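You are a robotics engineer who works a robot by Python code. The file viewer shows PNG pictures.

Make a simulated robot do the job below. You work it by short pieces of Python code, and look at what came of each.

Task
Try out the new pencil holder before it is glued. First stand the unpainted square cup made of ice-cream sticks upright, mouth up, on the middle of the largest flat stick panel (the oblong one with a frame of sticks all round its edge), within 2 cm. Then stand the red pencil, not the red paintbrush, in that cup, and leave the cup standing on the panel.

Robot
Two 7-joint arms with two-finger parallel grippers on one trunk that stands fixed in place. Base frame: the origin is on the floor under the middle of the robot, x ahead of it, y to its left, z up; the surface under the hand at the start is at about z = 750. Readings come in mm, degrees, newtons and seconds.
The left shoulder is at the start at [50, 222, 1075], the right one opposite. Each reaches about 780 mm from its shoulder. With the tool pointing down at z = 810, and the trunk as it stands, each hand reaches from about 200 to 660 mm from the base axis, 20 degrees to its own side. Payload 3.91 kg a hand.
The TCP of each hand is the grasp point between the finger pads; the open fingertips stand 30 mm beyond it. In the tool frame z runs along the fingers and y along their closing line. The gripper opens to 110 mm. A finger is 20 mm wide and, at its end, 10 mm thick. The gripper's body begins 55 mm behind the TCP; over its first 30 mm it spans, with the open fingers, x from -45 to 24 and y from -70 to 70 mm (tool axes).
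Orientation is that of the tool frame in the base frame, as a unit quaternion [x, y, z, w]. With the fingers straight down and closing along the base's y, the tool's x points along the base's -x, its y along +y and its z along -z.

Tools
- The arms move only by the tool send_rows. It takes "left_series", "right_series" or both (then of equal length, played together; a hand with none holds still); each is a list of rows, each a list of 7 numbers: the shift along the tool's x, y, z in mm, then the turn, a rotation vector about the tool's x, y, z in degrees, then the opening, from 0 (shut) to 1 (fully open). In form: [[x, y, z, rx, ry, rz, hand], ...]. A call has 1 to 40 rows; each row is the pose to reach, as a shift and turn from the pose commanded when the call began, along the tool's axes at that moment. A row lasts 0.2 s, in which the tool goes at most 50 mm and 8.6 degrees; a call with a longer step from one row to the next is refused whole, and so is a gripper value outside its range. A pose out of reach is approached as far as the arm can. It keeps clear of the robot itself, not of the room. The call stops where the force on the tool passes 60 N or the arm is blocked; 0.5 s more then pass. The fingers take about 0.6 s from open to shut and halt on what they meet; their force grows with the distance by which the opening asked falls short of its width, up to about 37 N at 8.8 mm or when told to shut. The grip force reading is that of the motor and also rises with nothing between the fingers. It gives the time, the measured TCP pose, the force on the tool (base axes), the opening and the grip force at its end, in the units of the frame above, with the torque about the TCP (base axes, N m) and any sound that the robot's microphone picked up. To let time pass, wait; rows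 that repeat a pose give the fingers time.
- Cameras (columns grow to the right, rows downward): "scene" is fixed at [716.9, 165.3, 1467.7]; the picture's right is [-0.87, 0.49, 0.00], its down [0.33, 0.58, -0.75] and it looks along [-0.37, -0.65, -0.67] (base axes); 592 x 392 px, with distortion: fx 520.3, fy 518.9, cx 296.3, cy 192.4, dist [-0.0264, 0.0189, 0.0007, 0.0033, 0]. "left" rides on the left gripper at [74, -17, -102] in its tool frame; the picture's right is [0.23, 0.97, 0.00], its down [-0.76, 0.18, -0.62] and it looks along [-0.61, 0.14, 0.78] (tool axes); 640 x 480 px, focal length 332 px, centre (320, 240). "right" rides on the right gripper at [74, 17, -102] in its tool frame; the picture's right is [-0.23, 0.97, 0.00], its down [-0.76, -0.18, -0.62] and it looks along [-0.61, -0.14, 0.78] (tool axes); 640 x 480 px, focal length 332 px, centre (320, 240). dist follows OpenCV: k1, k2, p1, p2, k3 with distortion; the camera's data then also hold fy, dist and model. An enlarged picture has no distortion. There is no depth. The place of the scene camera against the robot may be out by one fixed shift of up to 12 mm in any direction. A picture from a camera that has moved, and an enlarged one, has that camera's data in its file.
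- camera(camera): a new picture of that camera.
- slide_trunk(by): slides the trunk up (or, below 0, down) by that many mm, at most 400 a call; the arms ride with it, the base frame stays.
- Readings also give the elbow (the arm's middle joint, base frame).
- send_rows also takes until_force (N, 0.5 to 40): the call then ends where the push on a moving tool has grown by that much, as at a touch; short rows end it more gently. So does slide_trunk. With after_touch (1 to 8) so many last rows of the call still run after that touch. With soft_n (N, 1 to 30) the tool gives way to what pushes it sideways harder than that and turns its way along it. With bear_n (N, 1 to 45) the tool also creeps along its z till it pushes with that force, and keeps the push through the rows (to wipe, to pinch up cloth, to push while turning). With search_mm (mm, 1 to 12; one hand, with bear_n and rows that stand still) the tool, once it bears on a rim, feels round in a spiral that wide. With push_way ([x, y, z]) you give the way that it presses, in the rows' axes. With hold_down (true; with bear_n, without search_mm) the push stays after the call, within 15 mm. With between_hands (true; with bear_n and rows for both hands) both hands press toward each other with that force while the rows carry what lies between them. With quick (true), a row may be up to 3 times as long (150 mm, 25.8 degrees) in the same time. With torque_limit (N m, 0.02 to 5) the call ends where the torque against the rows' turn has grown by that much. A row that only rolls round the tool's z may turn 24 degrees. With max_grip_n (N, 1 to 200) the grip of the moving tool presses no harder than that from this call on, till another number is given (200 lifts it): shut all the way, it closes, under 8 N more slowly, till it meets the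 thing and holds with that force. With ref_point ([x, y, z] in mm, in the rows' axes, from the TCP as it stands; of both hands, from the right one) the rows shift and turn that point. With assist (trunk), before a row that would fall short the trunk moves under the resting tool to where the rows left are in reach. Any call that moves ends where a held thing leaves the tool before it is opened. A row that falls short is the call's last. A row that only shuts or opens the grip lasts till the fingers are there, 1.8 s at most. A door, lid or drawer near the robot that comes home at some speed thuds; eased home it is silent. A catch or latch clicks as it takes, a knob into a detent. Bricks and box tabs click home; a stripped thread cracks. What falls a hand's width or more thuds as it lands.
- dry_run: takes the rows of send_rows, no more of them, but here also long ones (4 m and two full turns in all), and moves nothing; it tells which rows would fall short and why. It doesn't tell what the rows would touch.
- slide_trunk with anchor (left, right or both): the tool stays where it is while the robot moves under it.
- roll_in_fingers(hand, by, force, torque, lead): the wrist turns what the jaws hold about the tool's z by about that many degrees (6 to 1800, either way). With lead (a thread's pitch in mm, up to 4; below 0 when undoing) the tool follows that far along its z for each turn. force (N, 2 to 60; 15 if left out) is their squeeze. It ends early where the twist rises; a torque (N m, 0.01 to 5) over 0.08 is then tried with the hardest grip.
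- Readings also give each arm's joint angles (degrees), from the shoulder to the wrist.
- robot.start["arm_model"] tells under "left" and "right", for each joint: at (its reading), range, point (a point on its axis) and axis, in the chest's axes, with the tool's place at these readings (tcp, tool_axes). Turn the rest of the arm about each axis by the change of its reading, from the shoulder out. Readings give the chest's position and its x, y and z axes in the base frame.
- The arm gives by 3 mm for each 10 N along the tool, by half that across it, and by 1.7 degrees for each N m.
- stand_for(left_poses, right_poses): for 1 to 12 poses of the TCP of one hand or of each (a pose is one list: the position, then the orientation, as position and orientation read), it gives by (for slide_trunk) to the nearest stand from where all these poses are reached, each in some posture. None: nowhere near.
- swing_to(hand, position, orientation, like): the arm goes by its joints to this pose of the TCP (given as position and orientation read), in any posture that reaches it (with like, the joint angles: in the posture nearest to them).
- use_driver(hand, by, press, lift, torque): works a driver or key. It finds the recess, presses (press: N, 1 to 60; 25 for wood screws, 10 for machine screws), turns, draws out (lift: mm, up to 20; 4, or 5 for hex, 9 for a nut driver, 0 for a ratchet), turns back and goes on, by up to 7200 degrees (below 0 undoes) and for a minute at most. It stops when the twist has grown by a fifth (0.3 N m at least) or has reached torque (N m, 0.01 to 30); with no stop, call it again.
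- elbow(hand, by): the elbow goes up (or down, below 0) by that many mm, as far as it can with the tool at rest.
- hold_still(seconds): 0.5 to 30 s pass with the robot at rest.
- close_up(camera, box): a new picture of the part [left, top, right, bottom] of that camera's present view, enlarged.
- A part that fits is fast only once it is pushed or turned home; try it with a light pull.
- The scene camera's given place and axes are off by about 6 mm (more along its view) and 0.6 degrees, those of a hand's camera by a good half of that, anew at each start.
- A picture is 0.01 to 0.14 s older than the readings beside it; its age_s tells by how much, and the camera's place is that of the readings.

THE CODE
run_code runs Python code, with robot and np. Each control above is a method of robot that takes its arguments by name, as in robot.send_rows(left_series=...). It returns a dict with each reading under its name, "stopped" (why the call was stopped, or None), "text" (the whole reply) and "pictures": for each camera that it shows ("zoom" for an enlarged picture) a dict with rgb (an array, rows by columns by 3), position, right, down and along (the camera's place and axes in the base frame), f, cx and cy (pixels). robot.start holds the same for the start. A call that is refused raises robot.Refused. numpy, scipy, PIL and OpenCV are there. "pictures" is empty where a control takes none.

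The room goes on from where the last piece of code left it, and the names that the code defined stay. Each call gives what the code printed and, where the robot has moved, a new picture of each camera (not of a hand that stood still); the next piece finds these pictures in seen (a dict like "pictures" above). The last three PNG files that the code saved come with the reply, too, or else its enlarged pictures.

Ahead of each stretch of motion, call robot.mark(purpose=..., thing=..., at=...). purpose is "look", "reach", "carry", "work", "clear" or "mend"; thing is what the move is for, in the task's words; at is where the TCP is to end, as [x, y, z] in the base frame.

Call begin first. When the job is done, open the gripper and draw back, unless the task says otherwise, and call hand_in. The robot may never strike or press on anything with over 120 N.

Request:
begin()

```text
The code runs in /workdir/runs/start0.
clock: 0.0
left_position: [450.3, -34.7, 1045.9]
left_orientation: [0.0, 1.0, 0.0, 0.001]
left_wrist_force: [0.1, -0.2, 0.1]
left_wrist_torque: [0.02, 0.02, 0.02]
left_width: 110.0
left_gripper_force: 0.2
left_joint angles: [104.8, 3.1, -79.4, 70.1, -79.5, 105.5, -110.1]
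left_elbow: [337.9, 218.2, 1154.2]
right_position: [302.1, -374.9, 984.1]
right_orientation: [0.0, 1.0, 0.0, 0.0]
right_wrist_force: [1.3, 0.9, 0.0]
right_wrist_torque: [0.01, 0.03, 0.05]
right_width: 110.1
right_gripper_force: 0.0
right_joint angles: [-3.3, 90.1, 24.7, 124.1, -77.6, 107.5, -143.9]
right_elbow: [69.5, -522.7, 1084.5]
trunk travel left (down, up): [-317.0, 165.0]
chest position: [-0.1, 0.5, 1075.2]
chest axes: [[1.0, 0.0, 0.0], [0.0, 1.0, 0.0], [0.0, 0.0, 1.0]]
at 0 s; pictures: scene, right, left
```

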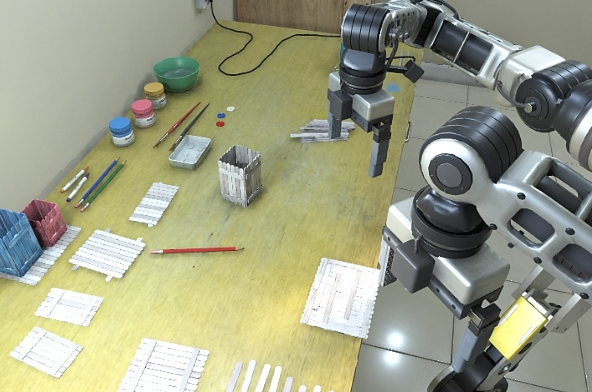

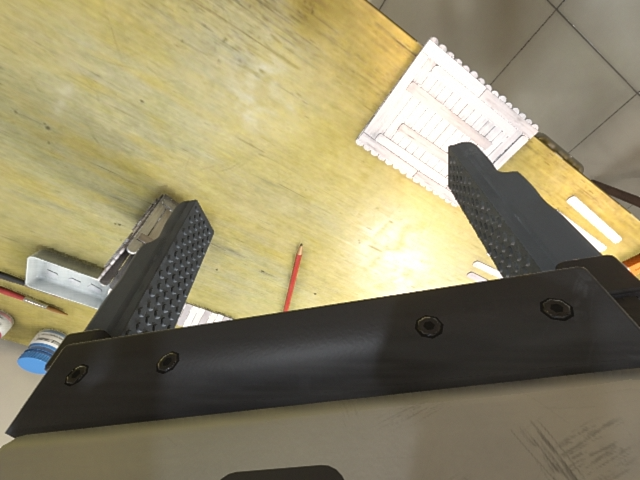

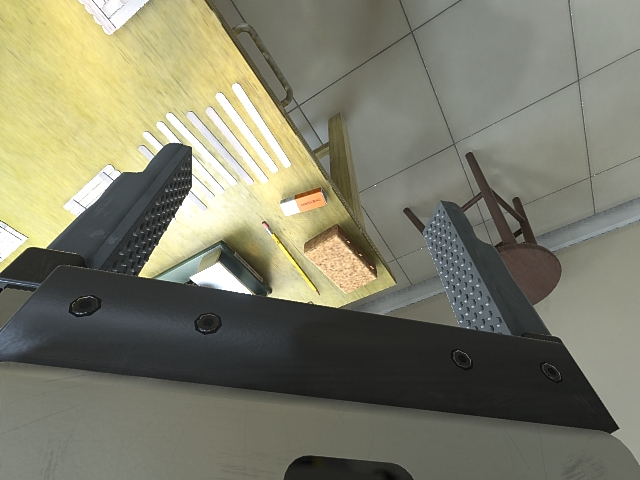

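```python
import numpy as np, cv2
from PIL import Image
print(robot.start.keys())
for k,v in robot.start['pictures'].items():
    print(k,{a:(b if a!='rgb' else b.shape) for a,b in v.items()})
print(robot.start['arm_model'])
Z={}
def zoom(cam,box,name=None):
    r=robot.close_up(camera=cam,box=box)
    p=r['pictures']['zoom']
    if name:
        Z[name]=p
        Image.fromarray(p['rgb']).save(name+'.png')
    print(name,{a:(b if a!='rgb' else b.shape) for a,b in p.items()})
    return p
zoom('scene',[200,130,290,220],'s_cup')
zoom('scene',[285,245,395,350],'s_panel')
zoom('scene',[0,160,260,392],'s_left')
```

```text
dict_keys(['stopped', 'text', 'clock', 'left_position', 'left_orientation', 'left_wrist_force', 'left_wrist_torque', 'left_width', 'left_gripper_force', 'left_joint angles', 'left_elbow', 'right_position', 'right_orientation', 'right_wrist_force', 'right_wrist_torque', 'right_width', 'right_gripper_force', 'right_joint angles', 'right_elbow', 'trunk travel left (down, up)', 'chest position', 'chest axes', 'pictures', 'arm_model'])
scene {'position': array([ 716.9,  165.3, 1467.7]), 'right': array([-0.8706,  0.492 ,  0.    ]), 'down': array([ 0.3272,  0.5791, -0.7467]), 'along': array([-0.3674, -0.6501, -0.6651]), 'f': 520.3, 'cx': 296.3, 'cy': 192.4, 'fy': 518.9, 'dist': array([-0.0264,  0.0189,  0.0007,  0.0033,  0.    ]), 'model': 'radial', 'age_s': 0.024, 'rgb': (392, 592, 3)}
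right {'position': array([ 226.2, -356.1, 1084.3]), 'right': array([0.2269, 0.9739, 0.0015]), 'down': array([ 0.761 , -0.1782,  0.6239]), 'along': array([ 0.6078, -0.1405, -0.7815]), 'f': 332.3, 'cx': 320.0, 'cy': 240.0, 'age_s': 0.038, 'rgb': (480, 640, 3)}
left {'position': array([ 378. ,  -52.1, 1147.1]), 'right': array([-0.2268,  0.9739, -0.0012]), 'down': array([0.761 , 0.178 , 0.6239]), 'along': array([ 0.6078,  0.1406, -0.7816]), 'f': 332.3, 'cx': 320.0, 'cy': 240.0, 'age_s': 0.041, 'rgb': (480, 640, 3)}
{'left': {'at': [104.81, 3.07, -79.4, 70.14, -79.54, 105.46, -110.14], 'range': [[-66.0, 170.0], [-23.0, 147.0], [-147.0, 147.0], [2.0, 144.0], [-164.0, 164.0], [-115.0, 115.0], [-172.0, 172.0]], 'point': [[50.0, 157.8, 0.0], [50.0, 222.2, 0.0], [136.2, 227.0, 22.8], [337.4, 218.5, 79.8], [386.1, 142.8, 107.8], [451.0, -34.4, 160.1], [451.0, -34.4, 105.1]], 'axis': [[0.0, -1.0, 0.0], [-0.2556, 0.0, 0.9668], [-0.9654, -0.0535, -0.2552], [0.2607, -0.1837, -0.9478], [-0.3316, 0.905, -0.2667], [0.9389, 0.3441, 0.0001], [-0.0001, 0.0, 1.0]], 'slides': [False, False, False, False, False, False, False], 'tcp': [451.0, -34.4, -29.9], 'tool_axes': [[-1.0, 0.0002, -0.0001], [0.0002, 1.0, 0.0], [0.0001, 0.0, -1.0]]}, 'right': {'at': [-3.33, 90.09, 24.67, 124.15, -77.58, 107.47, -143.94], 'range': [[-66.0, 170.0], [-23.0, 147.0], [-147.0, 147.0], [2.0, 144.0], [-164.0, 164.0], [-115.0, 115.0], [-172.0, 172.0]], 'point': [[50.0, -157.8, 0.0], [50.0, -222.2, 0.0], [50.0, -311.5, 0.1], [68.7, -519.8, 7.7], [150.2, -484.6, 39.5], [301.1, -374.6, 98.3], [301.1, -374.6, 43.3]], 'axis': [[0.0, -1.0, 0.0], [-0.9983, 0.0, 0.0581], [0.0001, -1.0, 0.0015], [-0.3638, 0.0014, 0.9315], [0.7708, 0.5618, 0.3003], [-0.589, 0.8082, -0.0002], [0.0002, -0.0002, -1.0]], 'slides': [False, False, False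, False, False, False, False], 'tcp': [301.1, -374.6, -91.7], 'tool_axes': [[-1.0, -0.0005, -0.0002], [-0.0005, 1.0, -0.0002], [0.0002, -0.0002, -1.0]]}}
s_cup {'position': array([ 716.9,  165.3, 1467.7]), 'right': array([-0.8706,  0.492 ,  0.    ]), 'down': array([ 0.3272,  0.5791, -0.7467]), 'along': array([-0.3674, -0.6501, -0.6651]), 'f': 2256.0, 'cx': 519.0, 'cy': 272.1, 'age_s': 0.024, 'rgb': (393, 592, 3)}
s_panel {'position': array([ 716.9,  165.3, 1467.7]), 'right': array([-0.8706,  0.492 ,  0.    ]), 'down': array([ 0.3272,  0.5791, -0.7467]), 'along': array([-0.3674, -0.6501, -0.6651]), 'f': 1933.7, 'cx': 134.1, 'cy': -196.0, 'age_s': 0.024, 'rgb': (393, 592, 3)}
s_left {'position': array([ 716.9,  165.3, 1467.7]), 'right': array([-0.8706,  0.492 ,  0.    ]), 'down': array([ 0.3272,  0.5791, -0.7467]), 'along': array([-0.3674, -0.6501, -0.6651]), 'f': 868.0, 'cx': 514.5, 'cy': 54.8, 'age_s': 0.024, 'rgb': (393, 592, 3)}
at 0 s; pictures: s_cup.png, s_panel.png, s_left.png
```

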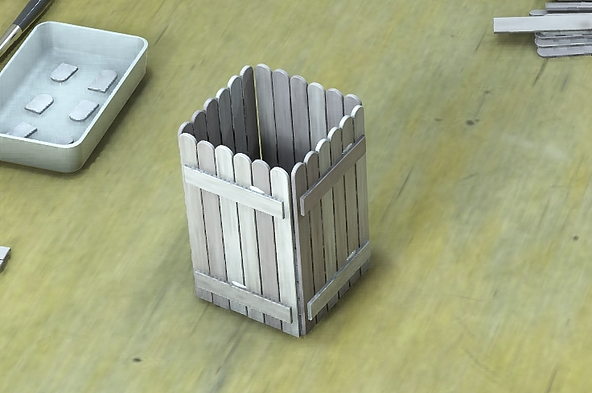

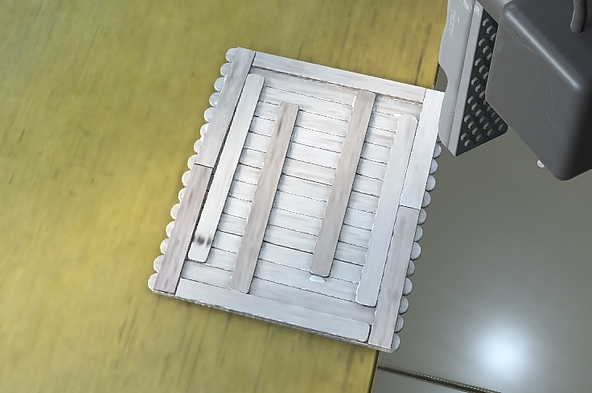

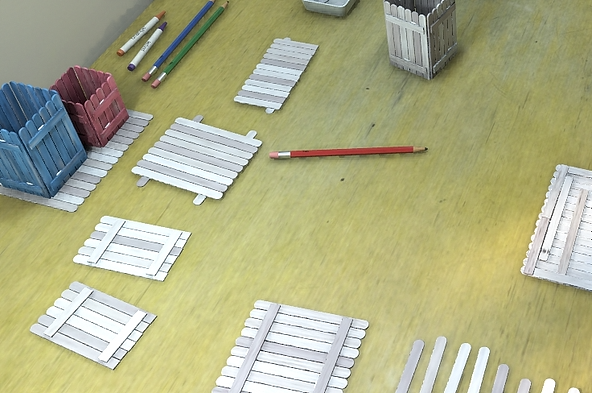

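```python
def ray(p,u,v):
    if 'dist' in p:
        K=np.array([[p['f'],0,p['cx']],[0,p['fy'],p['cy']],[0,0,1]])
        x,y=cv2.undistortPoints(np.array([[[u,v]]],float),K,np.array(p['dist']))[0,0]
    else:
        x=(u-p['cx'])/p['f'];y=(v-p['cy'])/p['f']
    d=x*np.array(p['right'])+y*np.array(p['down'])+np.array(p['along'])
    return np.array(p['position'],float),d/np.linalg.norm(d)
def onz(p,u,v,z=750):
    o,d=ray(p,u,v); return o+d*(z-o[2])/d[2]
def proj(p,X):
    q=np.array(X,float)-p['position']
    return np.array([p['cx']+p['f']*q@p['right']/(q@p['along']),p['cy']+p.get('fy',p['f'])*q@p['down']/(q@p['along'])])
def tri(*obs):
    A=np.zeros((3,3));b=np.zeros(3);rs=[]
    for p,u,v in obs:
        o,d=ray(p,u,v);M=np.eye(3)-np.outer(d,d);A+=M;b+=M@o;rs.append((o,M))
    X=np.linalg.solve(A,b)
    return X,[np.linalg.norm(M@(X-o)) for o,M in rs]
np.set_printoptions(precision=1,suppress=True)
for n,uv in dict(a=(197,296),b=(301,338),c=(369,272)).items(): print('cup',n,onz(Z['s_cup'],*uv))
for n,uv in dict(a=(229,47),b=(447,93),c=(397,353),d=(147,291)).items(): print('panel',n,onz(Z['s_panel'],*uv))
for n,uv in dict(a=(270,156),b=(428,149)).items(): print('pencil',n,onz(Z['s_left'],*uv,754))
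zoom('right',[340,20,560,220],'r_panel')
zoom('scene',[140,215,255,285],'s_pencil')
zoom('right',[80,170,320,330],'r_cup')
```

```text
cup a [ 461.3 -596.3  750. ]
cup b [ 430.9 -545.9  750. ]
cup c [ 382.9 -571.6  750. ]
panel a [ 367.9 -357.8  750. ]
panel b [ 292.4 -281.9  750. ]
panel c [ 395.4 -177.4  750. ]
panel d [ 472.3 -256.1  750. ]
pencil a [ 637.2 -519.   754. ]
pencil b [ 482.4 -443.3  754. ]
r_panel {'position': array([ 226.2, -356.1, 1084.3]), 'right': array([0.2, 1. , 0. ]), 'down': array([ 0.8, -0.2,  0.6]), 'along': array([ 0.6, -0.1, -0.8]), 'f': 797.5, 'cx': 8.0, 'cy': 528.0, 'age_s': 0.038, 'rgb': (480, 640, 3)}
s_pencil {'position': array([ 716.9,  165.3, 1467.7]), 'right': array([-0.9,  0.5,  0. ]), 'down': array([ 0.3,  0.6, -0.7]), 'along': array([-0.4, -0.7, -0.7]), 'f': 2657.1, 'cx': 803.0, 'cy': -99.6, 'age_s': 0.024, 'rgb': (393, 592, 3)}
r_cup {'position': array([ 226.2, -356.1, 1084.3]), 'right': array([0.2, 1. , 0. ]), 'down': array([ 0.8, -0.2,  0.6]), 'along': array([ 0.6, -0.1, -0.8]), 'f': 886.1, 'cx': 640.0, 'cy': 213.3, 'age_s': 0.038, 'rgb': (480, 640, 3)}
at 0 s; pictures: r_panel.png, s_pencil.png, r_cup.png
```

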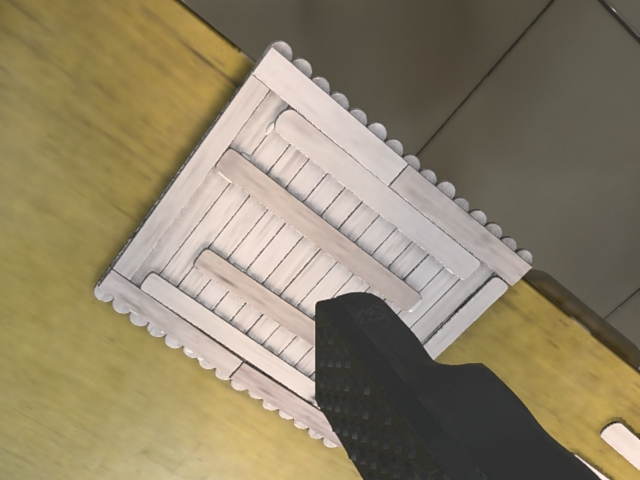

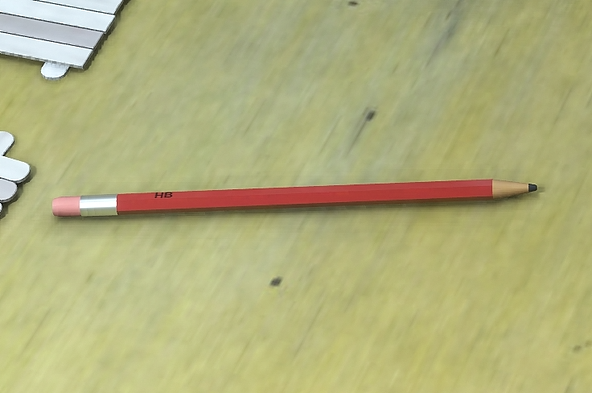

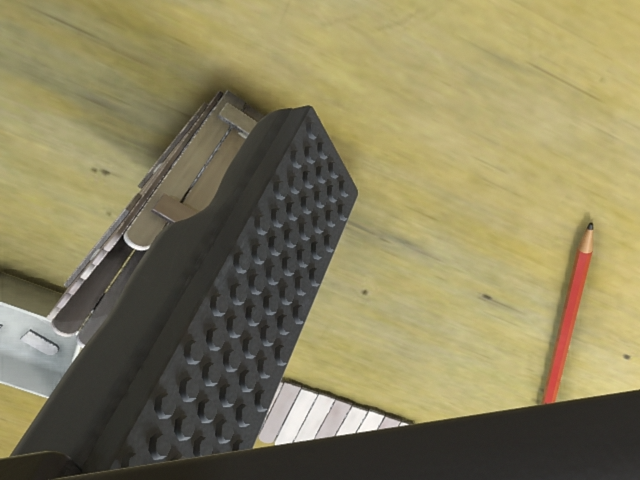

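```python
S=Z['s_panel'];R=Z['r_panel']
prs={'a':((229,49),(96,291)),'jointL':((197,164),(229,380)),'jointR':((419,209),(409,165)),'stick3top':((365,92),(221,155)),'stick3bot':((319,275),(418,304)),'st2top':((289,103),(198,255)),'st1top':((257,75),(145,279)),'st4top':((408,115),(279,117)),'st4bot':((365,305),(476,270))}
for n,(s,r) in prs.items():
    X,e=tri((S,*s),(R,*r)); print(n,X,np.round(e,1),onz(S,*s,754),onz(R,*r,754))
print('tip',tri((Z['s_pencil'],538,187),(Z['r_cup'],591,222)),onz(Z['s_pencil'],538,187,754),onz(Z['r_cup'],591,222,754))
print('cupc',onz(Z['r_cup'],224,90))
zoom('left',[40,0,200,80],'l_panel')
zoom('scene',[210,135,275,180],'s_cuptop')
zoom('scene',[120,70,400,260],'s_mid')
```

```text
a [ 368.2 -351.8  752.6] [3.4 3.4] [ 370.6 -353.8  754. ] [ 365.1 -349.3  754. ]
jointL [ 420.3 -298.1  757.5] [1.6 1.6] [ 419.7 -301.8  754. ] [ 421.2 -296.3  754. ]
jointR [ 344.5 -226.7  757.3] [4. 4.] [ 345.8 -231.1  754. ] [ 342.7 -222.6  754. ]
stick3top [ 325.4 -296.3  753.6] [4. 4.] [ 328.4 -299.1  754. ] [ 322.4 -293.6  754. ]
stick3bot [ 403.4 -218.8  758.1] [4. 4.] [ 404.3 -224.   754. ] [ 402.7 -214.4  754. ]
st2top [ 361.7 -308.   754.6] [3.4 3.4] [ 363.5 -311.2  754. ] [ 359.5 -305.5  754. ]
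st1top [ 366.3 -330.3  754.8] [2.8 2.8] [ 367.5 -333.2  754. ] [ 364.7 -328.2  754. ]
st4top [ 316.5 -274.4  754.9] [3.8 3.8] [ 318.7 -277.6  754. ] [ 313.9 -271.5  754. ]
st4bot [ 394.  -196.6  757.6] [4.4 4.4] [ 395.5 -201.6  754. ] [ 392.5 -191.8  754. ]
tip (array([ 482.5, -440.4,  756.2]), [np.float64(1.5371101475932818), np.float64(1.537110147593389)]) [ 482.1 -444.1  754. ] [ 482.9 -439.6  754. ]
cupc [ 378.3 -576.5  750. ]
l_panel {'position': array([ 378. ,  -52.1, 1147.1]), 'right': array([-0.2,  1. , -0. ]), 'down': array([0.8, 0.2, 0.6]), 'along': array([ 0.6,  0.1, -0.8]), 'f': 1329.2, 'cx': 1120.0, 'cy': 960.0, 'age_s': 0.041, 'rgb': (480, 640, 3)}
s_cuptop {'position': array([ 716.9,  165.3, 1467.7]), 'right': array([-0.9,  0.5,  0. ]), 'down': array([ 0.3,  0.6, -0.7]), 'along': array([-0.4, -0.7, -0.7]), 'f': 4512.0, 'cx': 763.6, 'cy': 500.0, 'age_s': 0.024, 'rgb': (393, 592, 3)}
s_mid {'position': array([ 716.9,  165.3, 1467.7]), 'right': array([-0.9,  0.5,  0. ]), 'down': array([ 0.3,  0.6, -0.7]), 'along': array([-0.4, -0.7, -0.7]), 'f': 1065.4, 'cx': 371.8, 'cy': 253.0, 'age_s': 0.024, 'rgb': (393, 592, 3)}
at 0 s; pictures: l_panel.png, s_cuptop.png, s_mid.png
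```

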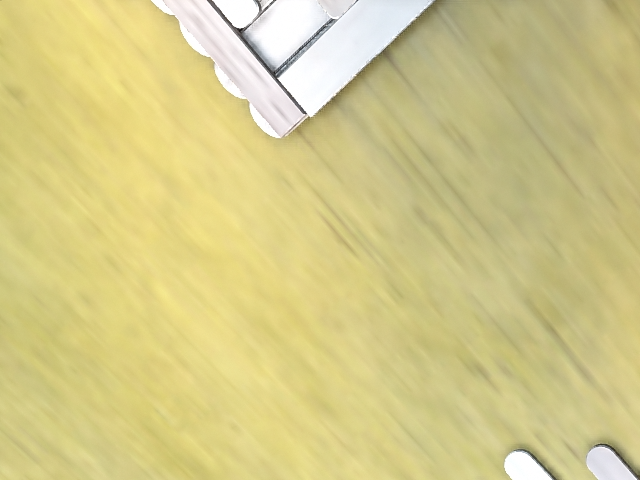

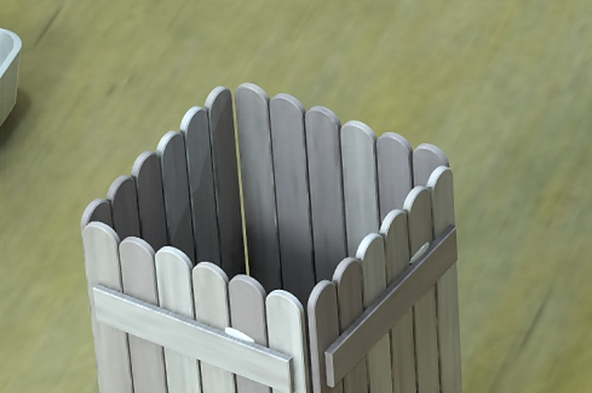

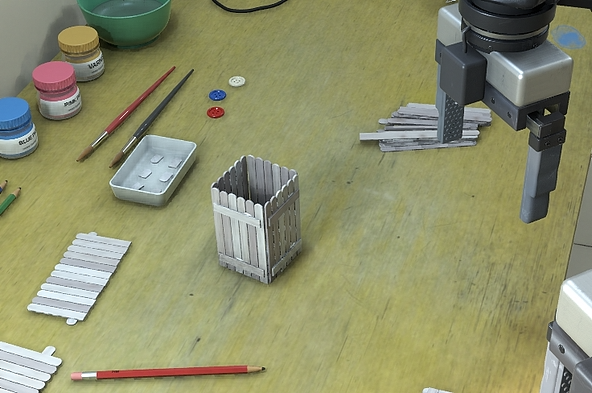

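```python
from scipy.spatial.transform import Rotation as Rot, Slerp
from scipy.optimize import least_squares
T=Z['s_cuptop']
# stick tops along the 4 walls
front=[(101,224),(136,238),(173,248),(210,264),(247,277),(285,292)]
rightw=[(323,282),(349,258),(372,235),(396,211),(418,187),(441,167)]
back=[(251,85),(287,95),(322,108),(358,122),(394,134),(430,145)]
leftw=[(97,200),(122,177),(146,153),(171,132),(195,107),(219,88)]
for z in (825,830,835,840):
    m=[np.mean([onz(T,*uv,z) for uv in w],0) for w in (front,back,rightw,leftw)]
    d=onz(T,*rightw[0],z)-onz(T,*rightw[-1],z); d2=onz(T,*front[-1],z)-onz(T,*front[0],z)
    print(z,np.mean(m,0),np.linalg.norm(m[0]-m[1]),np.linalg.norm(m[2]-m[3]),np.degrees(np.arctan2(d[1],d[0])),np.degrees(np.arctan2(d2[1],d2[0])))
R0=Rot.from_quat([0,1,0,0])
def ori(yaw,tilt=0):
    # tilt>0: fingers point outward (toward tool -x)
    return Rot.from_euler('z',yaw,degrees=True)*R0*Rot.from_euler('y',-tilt,degrees=True)
print(np.round(ori(-26,30).as_matrix(),2).tolist()); print(np.round(ori(-110,-60).as_matrix(),2).tolist())
last=robot.start
def pose(r=None,h='right'):
    r=r or last
    return np.array(r[h+'_position'],float),Rot.from_quat(r[h+'_orientation'])
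def rel(p0,r0,p,r,g):
    return [float(x) for x in list(r0.inv().apply(np.array(p,float)-p0))+list((r0.inv()*r).as_rotvec(degrees=True))+[g]]
p0,r0=pose()
way=[((422,-584,900),ori(-60)),((422,-584,812),ori(-60)),((422,-584,860),ori(-60)),((381,-263,860),ori(-46)),((381,-263,815),ori(-46)),((381,-263,900),ori(-46)),((510,-455,850),ori(-26,25)),((515,-458,782),ori(-26,25)),((500,-450,900),ori(-26,25)),((372,-285,1000),ori(-110,-65)),((372,-285,890),ori(-110,-65))]
print(robot.dry_run(right_series=[rel(p0,r0,p,r,1) for p,r in way])['text'])
zoom('right',[420,120,560,290],'r_finger')
zoom('scene',[320,90,410,185],'s_finger')
```

```text
825 [ 407.6 -615.9  825. ] 61.74340096202587 62.71947557135852 30.736769385063706 121.28075152396606
830 [ 410.  -609.8  830. ] 61.263057092708856 62.23153815443489 30.736769385063784 121.28075152396623
835 [ 412.4 -603.7  835. ] 60.78271322339164 61.74360073751123 30.73676938506386 121.28075152396619
840 [ 414.8 -597.6  840. ] 60.30236935407448 61.25566332058769 30.736769385063965 121.28075152396619
[[-0.78, 0.44, 0.45], [0.38, 0.9, -0.22], [-0.5, 0.0, -0.87]]
[[0.17, 0.94, 0.3], [0.47, -0.34, 0.81], [0.87, 0.0, -0.5]]
every row is in reach
r_finger {'position': array([ 226.2, -356.1, 1084.3]), 'right': array([0.2, 1. , 0. ]), 'down': array([ 0.8, -0.2,  0.6]), 'along': array([ 0.6, -0.1, -0.8]), 'f': 938.3, 'cx': -160.0, 'cy': 338.8, 'age_s': 0.038, 'rgb': (480, 640, 3)}
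s_finger {'position': array([ 716.9,  165.3, 1467.7]), 'right': array([-0.9,  0.5,  0. ]), 'down': array([ 0.3,  0.6, -0.7]), 'along': array([-0.4, -0.7, -0.7]), 'f': 2142.9, 'cx': 13.2, 'cy': 423.2, 'age_s': 0.024, 'rgb': (393, 592, 3)}
at 0 s; pictures: scene, r_finger.png, s_finger.png
```

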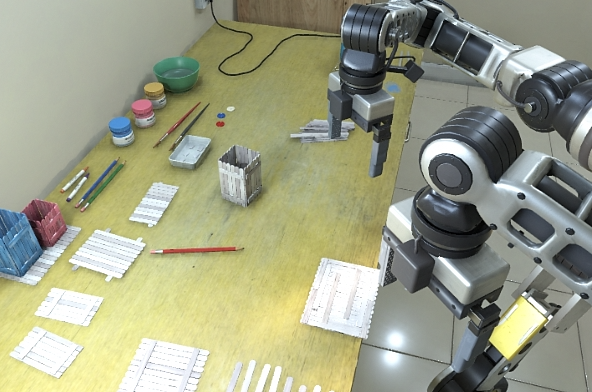

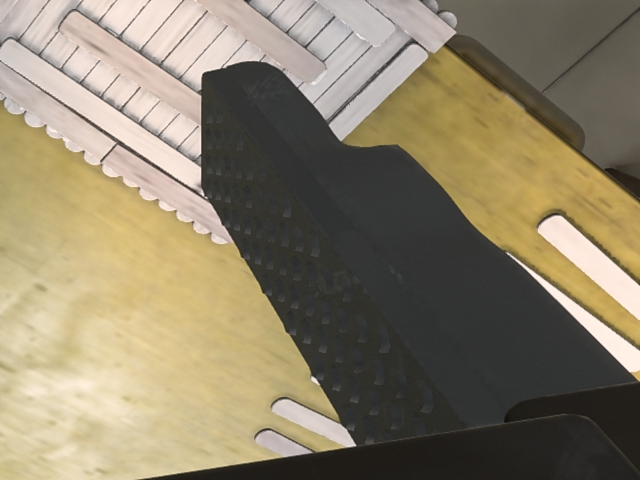

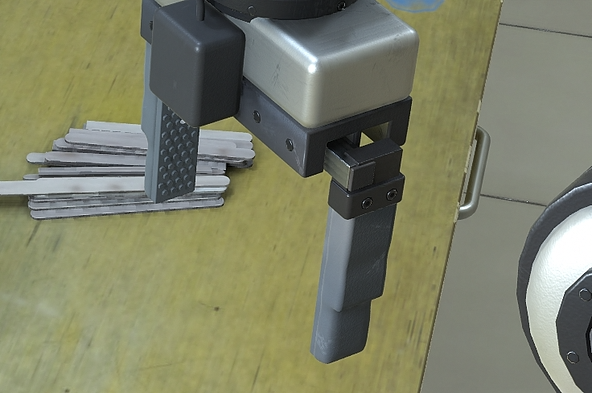

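```python
from scipy.interpolate import CubicSpline, PchipInterpolator
CMD={'p':pose()[0],'r':pose()[1],'g':1.0}
def plan(way,vmax=40,wmax=7,blend=25,minrows=3,start=None):
    """way: list of (p, Rot, grip); corners are rounded; eased start and end"""
    s0=start or (CMD['p'],CMD['r'],CMD['g'])
    W=[s0]+[(np.array(p,float),r,g) for p,r,g in way]
    P=[];Q=[];G=[]
    for a,b in zip(W[:-1],W[1:]):
        L=max(np.linalg.norm(b[0]-a[0]),np.degrees((a[1].inv()*b[1]).magnitude())*vmax/wmax,1)
        t=np.linspace(0,1,int(L)+2)[:-1]
        P+=list(a[0]+np.outer(t,b[0]-a[0])); Q+=list(Slerp([0,1],Rot.concatenate([a[1],b[1]]))(t).as_quat()); G+=list(a[2]+t*(b[2]-a[2]))
    P.append(W[-1][0]);Q.append(W[-1][1].as_quat());G.append(W[-1][2])
    Q=np.array(Q)
    for i in range(1,len(Q)):
        if Q[i]@Q[i-1]<0: Q[i]*=-1
    A=np.c_[np.array(P),Q,G]
    if blend and len(W)>2:
        k=np.hanning(2*blend+3)[1:-1];k/=k.sum()
        Ap=np.pad(A,((blend,blend),(0,0)),mode='reflect',reflect_type='odd')
        A=np.stack([np.convolve(Ap[:,j],k,'valid') for j in range(8)],1)
    N=len(A)-1
    for n in range(minrows,60):
        ramp=min(3,n/2); i=np.arange(n)+0.5
        v=np.minimum(1,np.minimum(i,n-i)/ramp); v=v/v.sum()
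        if v.max()*N<=vmax: break
    s=np.cumsum(v)*N
    B=np.stack([np.interp(s,np.arange(N+1),A[:,j]) for j in range(8)],1)
    return [(b[:3],Rot.from_quat(b[3:7]),float(np.clip(b[7],0,1))) for b in B]
def rows_of(pl): return [rel(CMD['p'],CMD['r'],p,r,g) for p,r,g in pl]
def show(r):
    print('stopped:',r['stopped'])
    print('\n'.join(l for l in r['text'].splitlines() if not l.startswith('left_') and not l.startswith('chest axes')))
def go(pl,**kw):
    global last
    r=robot.send_rows(right_series=rows_of(pl),**kw); last=r
    if r['stopped'] is None and np.linalg.norm(pose()[0]-pl[-1][0])<3:
        CMD.update(p=np.array(pl[-1][0],float),r=pl[-1][1],g=pl[-1][2])
    else:
        CMD.update(p=pose()[0],r=pose()[1],g=pl[-1][2])
    show(r); return r
robot.mark(purpose='reach',thing='unpainted square cup',at=[420,-582,835])
pl=plan([((420,-582,915),ori(-59),1.0)])
print(len(pl))
r=go(pl)
```

```text
12
stopped: None
clock: 2.8
right_position: [418.1, -581.4, 912.7]
right_orientation: [0.492, 0.871, -0.001, -0.001]
right_wrist_force: [-0.9, -0.2, -0.3]
right_wrist_torque: [0.03, 0.0, 0.01]
right_width: 110.1
right_gripper_force: 0.0
right_joint angles: [-42.7, 114.2, 21.8, 64.8, -63.6, 77.7, -136.1]
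right_elbow: [150.4, -492.7, 1154.9]
right joints allow a turn about the tool's z of: [340.0, -30.0]
trunk travel left (down, up): [-317.0, 165.0]
chest position: [-0.0, 0.6, 1075.2]
at 3 s; pictures: scene, right
```

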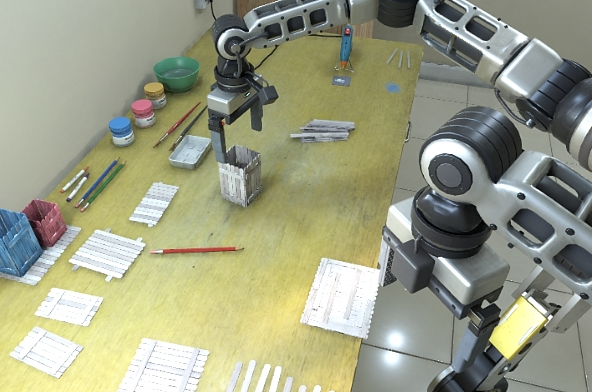

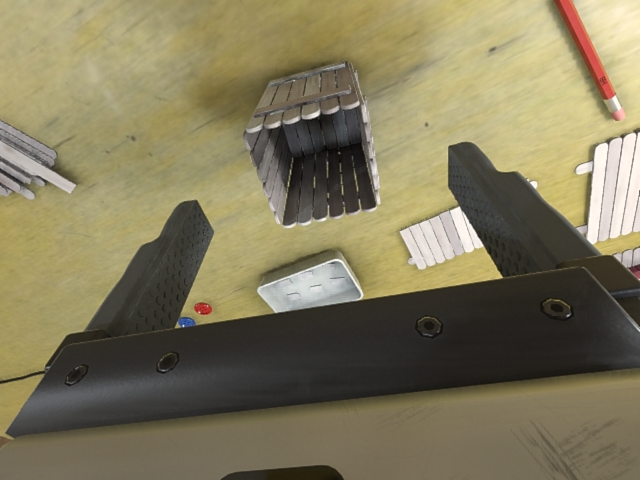

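```python
H1=seen['right']
zoom('right',[200,55,440,235],'r_cup2')
zoom('right',[520,0,640,130],'r_pen2')
```

```text
r_cup2 {'position': array([ 395.4, -507.5, 1013.4]), 'right': array([ 1. ,  0.3, -0. ]), 'down': array([ 0.2, -0.7,  0.6]), 'along': array([ 0.2, -0.6, -0.8]), 'f': 886.1, 'cx': 320.0, 'cy': 493.3, 'age_s': 0.029, 'rgb': (480, 640, 3)}
r_pen2 {'position': array([ 395.4, -507.5, 1013.4]), 'right': array([ 1. ,  0.3, -0. ]), 'down': array([ 0.2, -0.7,  0.6]), 'along': array([ 0.2, -0.6, -0.8]), 'f': 1226.9, 'cx': -541.5, 'cy': 886.2, 'age_s': 0.029, 'rgb': (480, 640, 3)}
at 3 s; pictures: r_cup2.png, r_pen2.png
```

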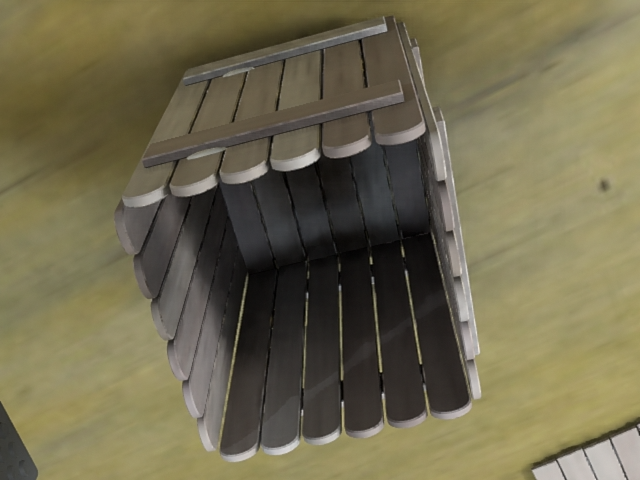

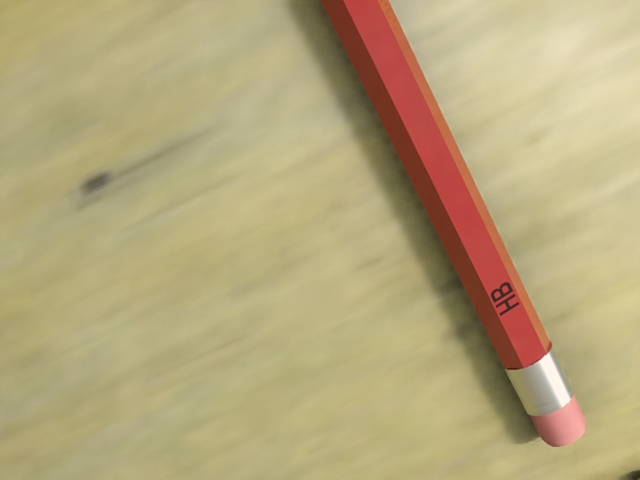

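```python
C=Z['r_cup2']
near=[(400,139),(347,150),(296,163),(245,176),(195,188),(145,200)]
far=[(451,413),(407,423),(364,432),(322,440),(281,449),(239,457)]
for a,b in list(zip(near,rightw))+list(zip(far,leftw)):
    X,e=tri((C,*a),(T,*b)); print(X,round(e[0],1))
for z in (845,850,853,856):
    n_=np.array([onz(C,*a,z) for a in near]);f_=np.array([onz(C,*a,z) for a in far])
    d=(n_[0]-n_[-1])+(f_[0]-f_[-1])
    print(z,(n_.mean(0)+f_.mean(0))/2,np.linalg.norm(n_.mean(0)-f_.mean(0)),np.linalg.norm(d)/10,np.degrees(np.arctan2(d[1],d[0])),n_.mean(0))
print('bottom near',onz(C,186,70),onz(C,394,16),(onz(C,186,70)+onz(C,394,16))/2)
print('floor far',onz(C,247,271,753),onz(C,432,233,753))
print('eraser',tri((Z['r_pen2'],566,438),(Z['s_pencil'],53,207)),onz(Z['r_pen2'],566,438,754),onz(Z['r_pen2'],356,0,754),onz(Z['s_pencil'],53,207,754))
```

```text
[ 423.5 -549.9  848.4] 0.3
[ 415.  -554.7  848.4] 0.4
[ 406.9 -559.9  848.1] 0.4
[ 398.6 -565.1  848.1] 0.4
[ 390.4 -570.2  848.2] 0.3
[ 381.8 -576.   846.7] 0.2
[ 455.2 -600.6  849.1] 0.5
[ 447.  -606.1  848.9] 0.7
[ 438.7 -611.3  849. ] 0.6
[ 430.5 -616.5  848.5] 0.8
[ 422.3 -621.2  849.5] 0.7
[ 413.8 -627.3  848. ] 0.9
845 [ 419.6 -590.4  845. ] 62.52266316281952 9.994759287468579 31.893629469628898 [ 403.2 -563.8  845. ]
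850 [ 418.9 -587.9  850. ] 60.666289553472105 9.698002776557987 31.893629469628955 [ 402.9 -562.1  850. ]
853 [ 418.4 -586.5  853. ] 59.55246538786374 9.519948870011634 31.893629469628852 [ 402.8 -561.1  853. ]
856 [ 418. -585.  856.] 58.43864122225524 9.34189496346528 31.893629469628827 [ 402.6 -560.1  856. ]
bottom near [ 378.  -576.7  750. ] [ 427.7 -546.4  750. ] [ 402.8 -561.5  750. ]
floor far [ 409.2 -627.   753. ] [ 459.5 -597.5  753. ]
eraser (array([ 637.5, -517.7,  757.2]), [np.float64(0.02845787798810278), np.float64(0.028457877988407352)]) [ 640.5 -517.8  754. ] [ 544.1 -471.3  754. ] [ 637.2 -520.7  754. ]
at 3 s; pictures: none, as the robot has not moved
```

```python
CMD.update(p=pose()[0]); print(CMD['p'],(CMD['r']*R0.inv()).as_euler('xyz',degrees=True))
robot.mark(purpose='reach',thing='unpainted square cup',at=[418.6,-587.8,830])
pl=plan([((418.6,-587.8,830),ori(-58.4),0.85)],vmax=25)
pl.append((pl[-1][0],pl[-1][1],0.0))
r=go(pl,max_grip_n=12)
```

```text
[ 418.1 -581.4  912.7] [ -0.2   0.  -58.9]
stopped: None
clock: 6.5
right_position: [419.2, -588.1, 832.2]
right_orientation: [0.487, 0.873, 0.001, 0.001]
right_wrist_force: [-0.2, 0.8, -0.4]
right_wrist_torque: [0.02, 0.0, -0.03]
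right_width: 66.9
right_gripper_force: 10.4
right_joint angles: [-57.8, 114.6, 23.6, 61.7, -58.8, 65.9, -139.8]
right_elbow: [171.7, -485.7, 1130.7]
right joints allow a turn about the tool's z of: [340.0, -30.0]
trunk travel left (down, up): [-317.0, 165.0]
chest position: [-0.1, 0.5, 1075.2]
at 7 s; pictures: scene, right
```

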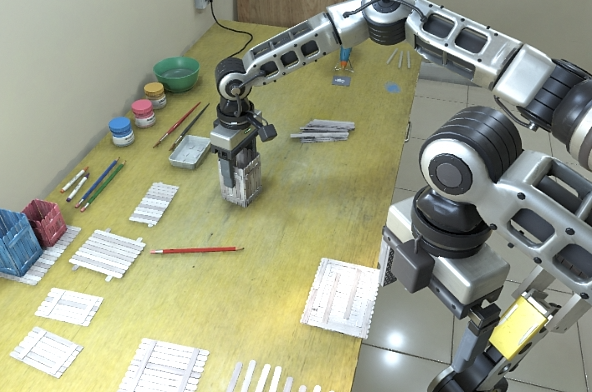

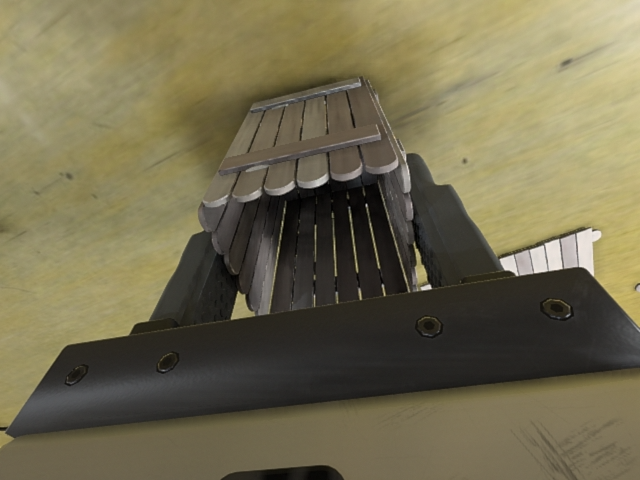

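```python
H2=seen['right']
robot.mark(purpose='carry',thing='unpainted square cup',at=[382,-262,836])
pl=plan([((418.6,-587.8,880),ori(-58.4),0),((382,-262,880),ori(-45.4),0),((382,-262,848),ori(-45.4),0)],vmax=36,blend=25)
print(len(pl))
r=go(pl)
zoom('scene',[270,190,410,350],'s_over')
```

```text
15
stopped: stopped in row 7 (right hand): the held thing left the tool; the commanded pose is now the measured one
clock: 8.3
right_position: [406.3, -465.0, 880.9]
right_orientation: [0.453, 0.892, -0.002, 0.004]
right_wrist_force: [0.7, -0.1, 0.0]
right_wrist_torque: [-0.02, 0.02, -0.01]
right_width: 55.1
right_gripper_force: 0.1
right_joint angles: [-35.3, 111.6, 18.6, 93.6, -73.2, 70.9, -115.4]
right_elbow: [131.5, -496.1, 1159.0]
right joints allow a turn about the tool's z of: [310.0, -50.0]
trunk travel left (down, up): [-318.0, 165.0]
chest position: [0.7, 0.4, 1075.3]
stopped in row 7 (right hand): the held thing left the tool; the commanded pose is now the measured one
s_over {'position': array([ 716.9,  165.3, 1467.7]), 'right': array([-0.9,  0.5,  0. ]), 'down': array([ 0.3,  0.6, -0.7]), 'along': array([-0.4, -0.7, -0.7]), 'f': 1270.3, 'cx': 189.5, 'cy': 5.9, 'age_s': 0.04, 'rgb': (393, 592, 3)}
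at 9 s; pictures: scene, right, s_over.png
```

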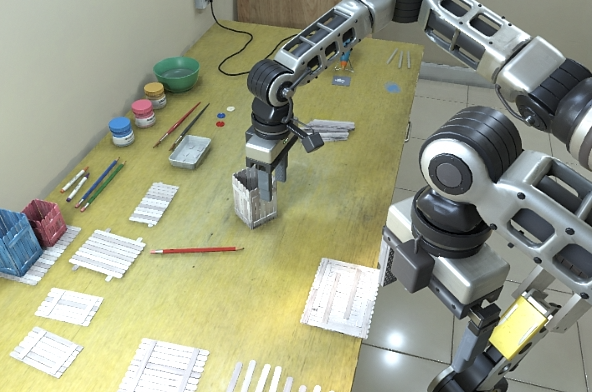

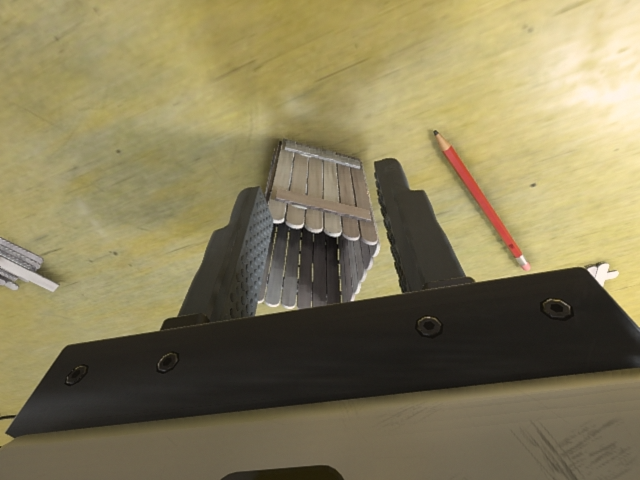

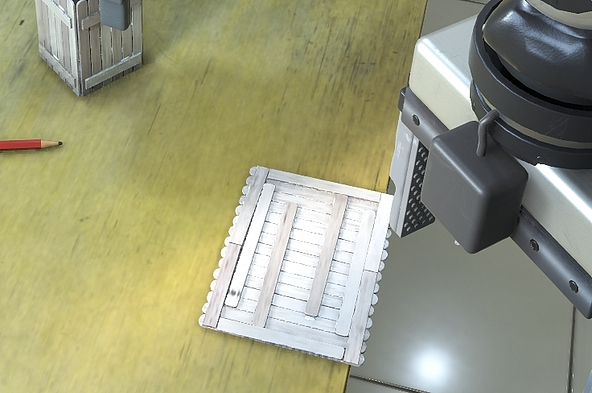

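```python
print(last['text'])
H3=seen['right']
zoom('right',[200,130,440,320],'r_cup3')
zoom('scene',[215,155,305,235],'s_cup3')
zoom('right',[400,110,560,280],'r_pen3')
```

```text
clock: 8.3
left_position: [450.4, -34.9, 1045.8]
left_orientation: [0.0, 1.0, 0.0, 0.001]
left_wrist_force: [0.4, -0.1, 0.2]
left_wrist_torque: [0.02, 0.04, 0.01]
left_width: 110.0
left_gripper_force: 0.0
left_joint angles: [104.7, 3.1, -79.4, 70.2, -79.6, 105.4, -110.1]
left_elbow: [337.9, 218.2, 1154.2]
right_position: [406.3, -465.0, 880.9]
right_orientation: [0.453, 0.892, -0.002, 0.004]
right_wrist_force: [0.7, -0.1, 0.0]
right_wrist_torque: [-0.02, 0.02, -0.01]
right_width: 55.1
right_gripper_force: 0.1
right_joint angles: [-35.3, 111.6, 18.6, 93.6, -73.2, 70.9, -115.4]
right_elbow: [131.5, -496.1, 1159.0]
right joints allow a turn about the tool's z of: [310.0, -50.0]
trunk travel left (down, up): [-318.0, 165.0]
chest position: [0.7, 0.4, 1075.3]
chest axes: [[1.0, 0.0, -0.0001], [0.0, 1.0, 0.0002], [0.0001, -0.0002, 1.0]]
stopped in row 7 (right hand): the held thing left the tool; the commanded pose is now the measured one
r_cup3 {'position': array([ 376. , -394.1,  981.4]), 'right': array([0.9, 0.4, 0. ]), 'down': array([ 0.3, -0.7,  0.6]), 'along': array([ 0.2, -0.6, -0.8]), 'f': 839.5, 'cx': 320.0, 'cy': 277.9, 'age_s': 0.027, 'rgb': (480, 640, 3)}
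s_cup3 {'position': array([ 716.9,  165.3, 1467.7]), 'right': array([-0.9,  0.5,  0. ]), 'down': array([ 0.3,  0.6, -0.7]), 'along': array([-0.4, -0.7, -0.7]), 'f': 2543.3, 'cx': 473.7, 'cy': 183.5, 'age_s': 0.018, 'rgb': (393, 592, 3)}
r_pen3 {'position': array([ 376. , -394.1,  981.4]), 'right': array([0.9, 0.4, 0. ]), 'down': array([ 0.3, -0.7,  0.6]), 'along': array([ 0.2, -0.6, -0.8]), 'f': 938.3, 'cx': -131.8, 'cy': 367.1, 'age_s': 0.019, 'rgb': (480, 640, 3)}
at 11 s; pictures: r_cup3.png, s_cup3.png, r_pen3.png
```

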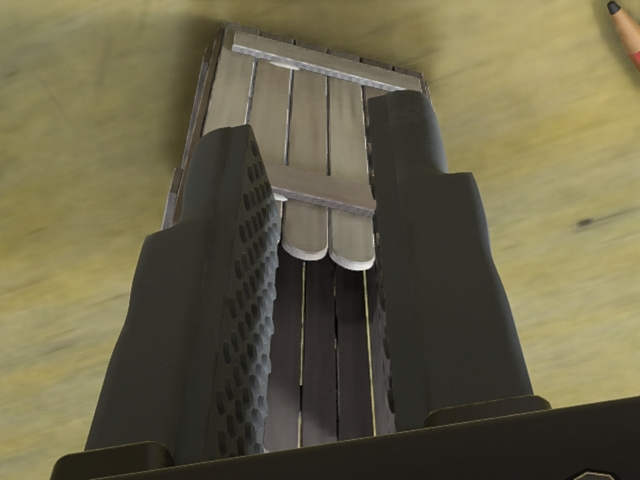

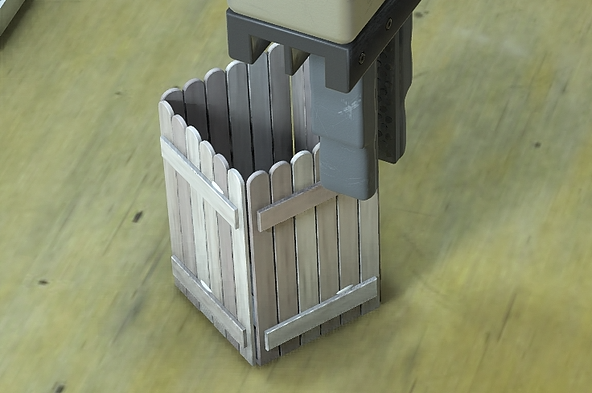

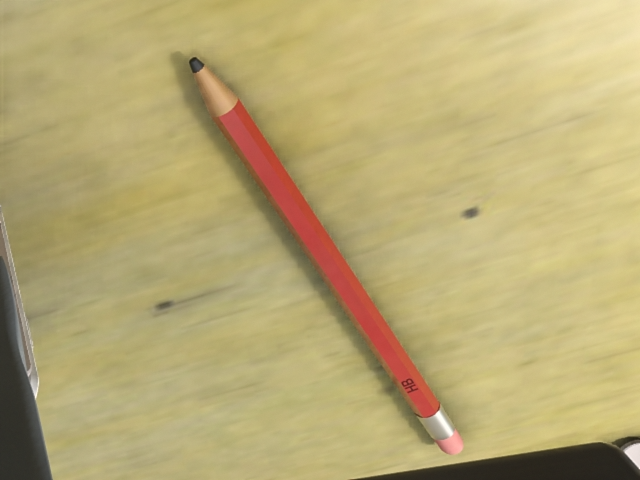

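```python
r=robot.camera(camera='right'); print(r['text'])
def crop(p,box,s,name):
    x0,y0,x1,y1=box
    im=cv2.resize(p['rgb'][y0:y1,x0:x1],None,fx=s,fy=s,interpolation=cv2.INTER_CUBIC)
    q=dict(p);q['rgb']=im;q['f']=p['f']*s;q['cx']=(p['cx']-x0)*s;q['cy']=(p['cy']-y0)*s
    Z[name]=q;Image.fromarray(im).save(name+'.png');return q
crop(H3,(230,120,410,320),4,'h3')
crop(H2,(160,60,500,330),2,'h2')
Image.fromarray(r['pictures']['right']['rgb']).save('now.png')
S3=Z['s_cup3']
for uv in [(174,283),(255,367),(381,306)]: print(onz(S3,*uv))
print(onz(Z['r_cup3'],225,22),onz(Z['r_cup3'],422,72))
print('pencil',onz(Z['r_pen3'],194,58,754),onz(Z['r_pen3'],455,451,754))
print(tri((Z['r_pen3'],194,58),(Z['s_pencil'],538,187),(Z['r_cup'],591,222)),tri((Z['r_pen3'],455,451),(Z['r_pen2'],566,438),(Z['s_pencil'],53,207)))
```

```text
taken
[ 456.4 -543.2  750. ]
[ 448.4 -484.2  750. ]
[ 389.4 -490.   750. ]
[ 388.3 -490.2  750. ] [ 446.9 -481.9  750. ]
pencil [ 484.1 -441.4  754. ] [ 644.6 -519.1  754. ]
(array([ 482.6, -440.6,  756.2]), [np.float64(0.467802961992634), np.float64(1.312513614474001), np.float64(1.7650846809557237)]) (array([ 637.8, -516.9,  758.2]), [np.float64(1.2814214903805694), np.float64(1.1682439713089), np.float64(0.25287447240687805)])
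at 11 s; pictures: h3.png, h2.png, now.png
```

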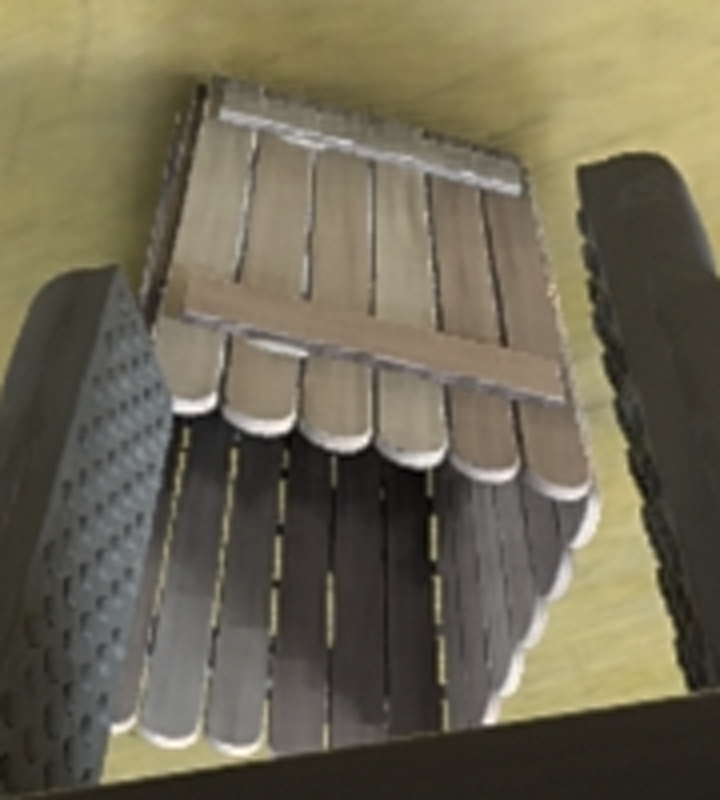

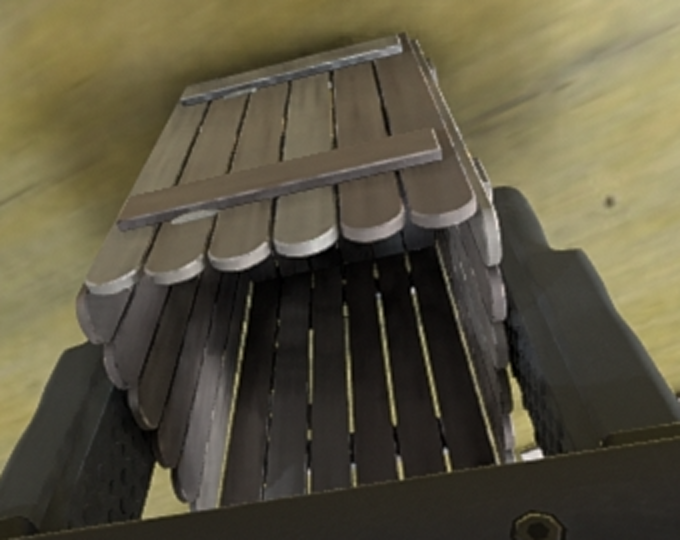

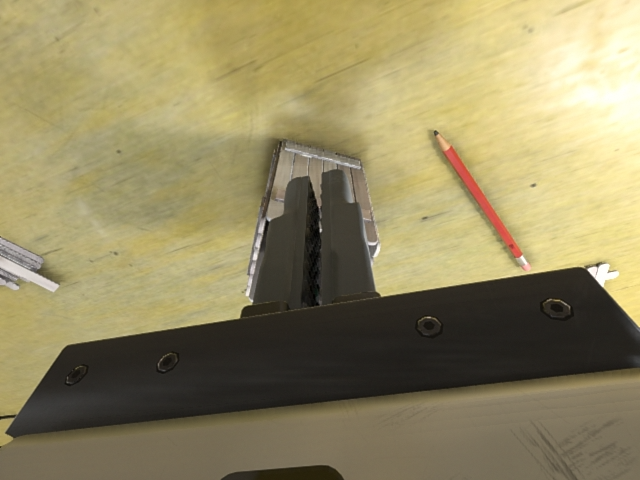

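```python
n_=np.array([onz(Z['h3'],*a,849) for a in [(186,408),(260,429),(336,445),(410,460),(485,477),(556,492)]])
d=n_[-1]-n_[1]; yaw=np.degrees(np.arctan2(d[1],d[0])); print(n_,yaw)
cc=n_.mean(0)+30.3*np.array([np.sin(np.radians(yaw)),-np.cos(np.radians(yaw)),0]); print(cc)
assert np.linalg.norm(cc[:2]-[422,-517])<6 and abs(yaw-8)<3
robot.mark(purpose='mend',thing='unpainted square cup',at=[float(cc[0]),float(cc[1]),815])
p0=CMD['p']
pl=plan([((p0[0],p0[1],903),CMD['r'],0.3),((cc[0],cc[1],900),ori(yaw-90),0.9)],vmax=30,wmax=6,blend=12)
print(len(pl))
r=go(pl)
```

```text
[[ 394.3 -490.3  849. ]
 [ 403.8 -489.8  849. ]
 [ 413.4 -488.4  849. ]
 [ 422.9 -486.9  849. ]
 [ 432.9 -485.7  849. ]
 [ 442.5 -484.4  849. ]] 7.913273820548404
[ 422.5 -517.6  849. ]
9
stopped: None
clock: 14.0
right_position: [422.1, -519.7, 900.3]
right_orientation: [0.657, 0.753, 0.001, -0.003]
right_wrist_force: [-0.2, 0.5, -1.0]
right_wrist_torque: [-0.01, 0.05, 0.01]
right_width: 99.7
right_gripper_force: 0.0
right_joint angles: [-38.4, 115.0, 18.5, 79.0, -65.4, 73.2, -100.3]
right_elbow: [146.3, -488.5, 1167.7]
right joints allow a turn about the tool's z of: [300.0, -70.0]
trunk travel left (down, up): [-318.0, 165.0]
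chest position: [0.6, 0.5, 1075.3]
at 14 s; pictures: scene, right
```

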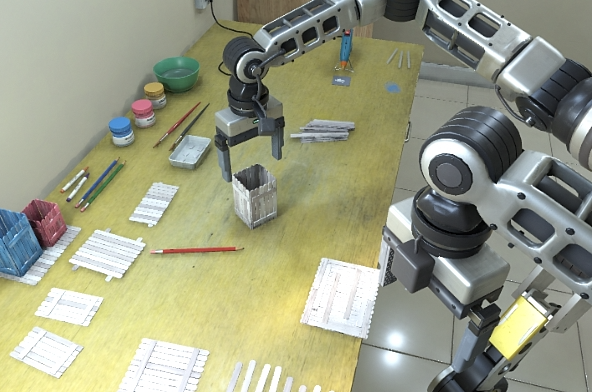

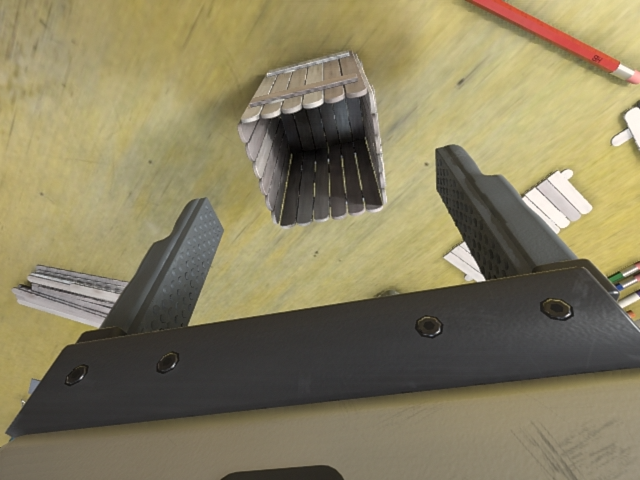

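```python
H4=seen['right']
pts=np.array([onz(H4,*a,849) for a in [(250,120),(357,94),(374,207),(288,225)]]); print(pts,pts.mean(0))
c=(pts.mean(0)+cc)/2
assert np.linalg.norm(c-cc)<3
robot.mark(purpose='mend',thing='unpainted square cup',at=[float(c[0]),float(c[1]),817])
pl=plan([((c[0],c[1],817),ori(yaw-90),0.78)],vmax=25)
pl.append((pl[-1][0],pl[-1][1],0.0))
r=go(pl,max_grip_n=25)
```

```text
[[ 392.4 -490.9  849. ]
 [ 441.4 -484.1  849. ]
 [ 449.2 -543.2  849. ]
 [ 400.7 -551.   849. ]] [ 420.9 -517.3  849. ]
stopped: None
clock: 16.3
right_position: [422.2, -516.7, 817.4]
right_orientation: [0.656, 0.755, 0.0, 0.0]
right_wrist_force: [1.0, 1.0, 1.0]
right_wrist_torque: [-0.02, -0.03, 0.0]
right_width: 66.6
right_gripper_force: 17.7
right_joint angles: [-52.4, 115.8, 19.5, 78.3, -64.5, 60.1, -100.8]
right_elbow: [168.9, -487.2, 1141.8]
right joints allow a turn about the tool's z of: [300.0, -70.0]
trunk travel left (down, up): [-318.0, 165.0]
chest position: [0.6, 0.5, 1075.3]
at 16 s; pictures: scene, right
```

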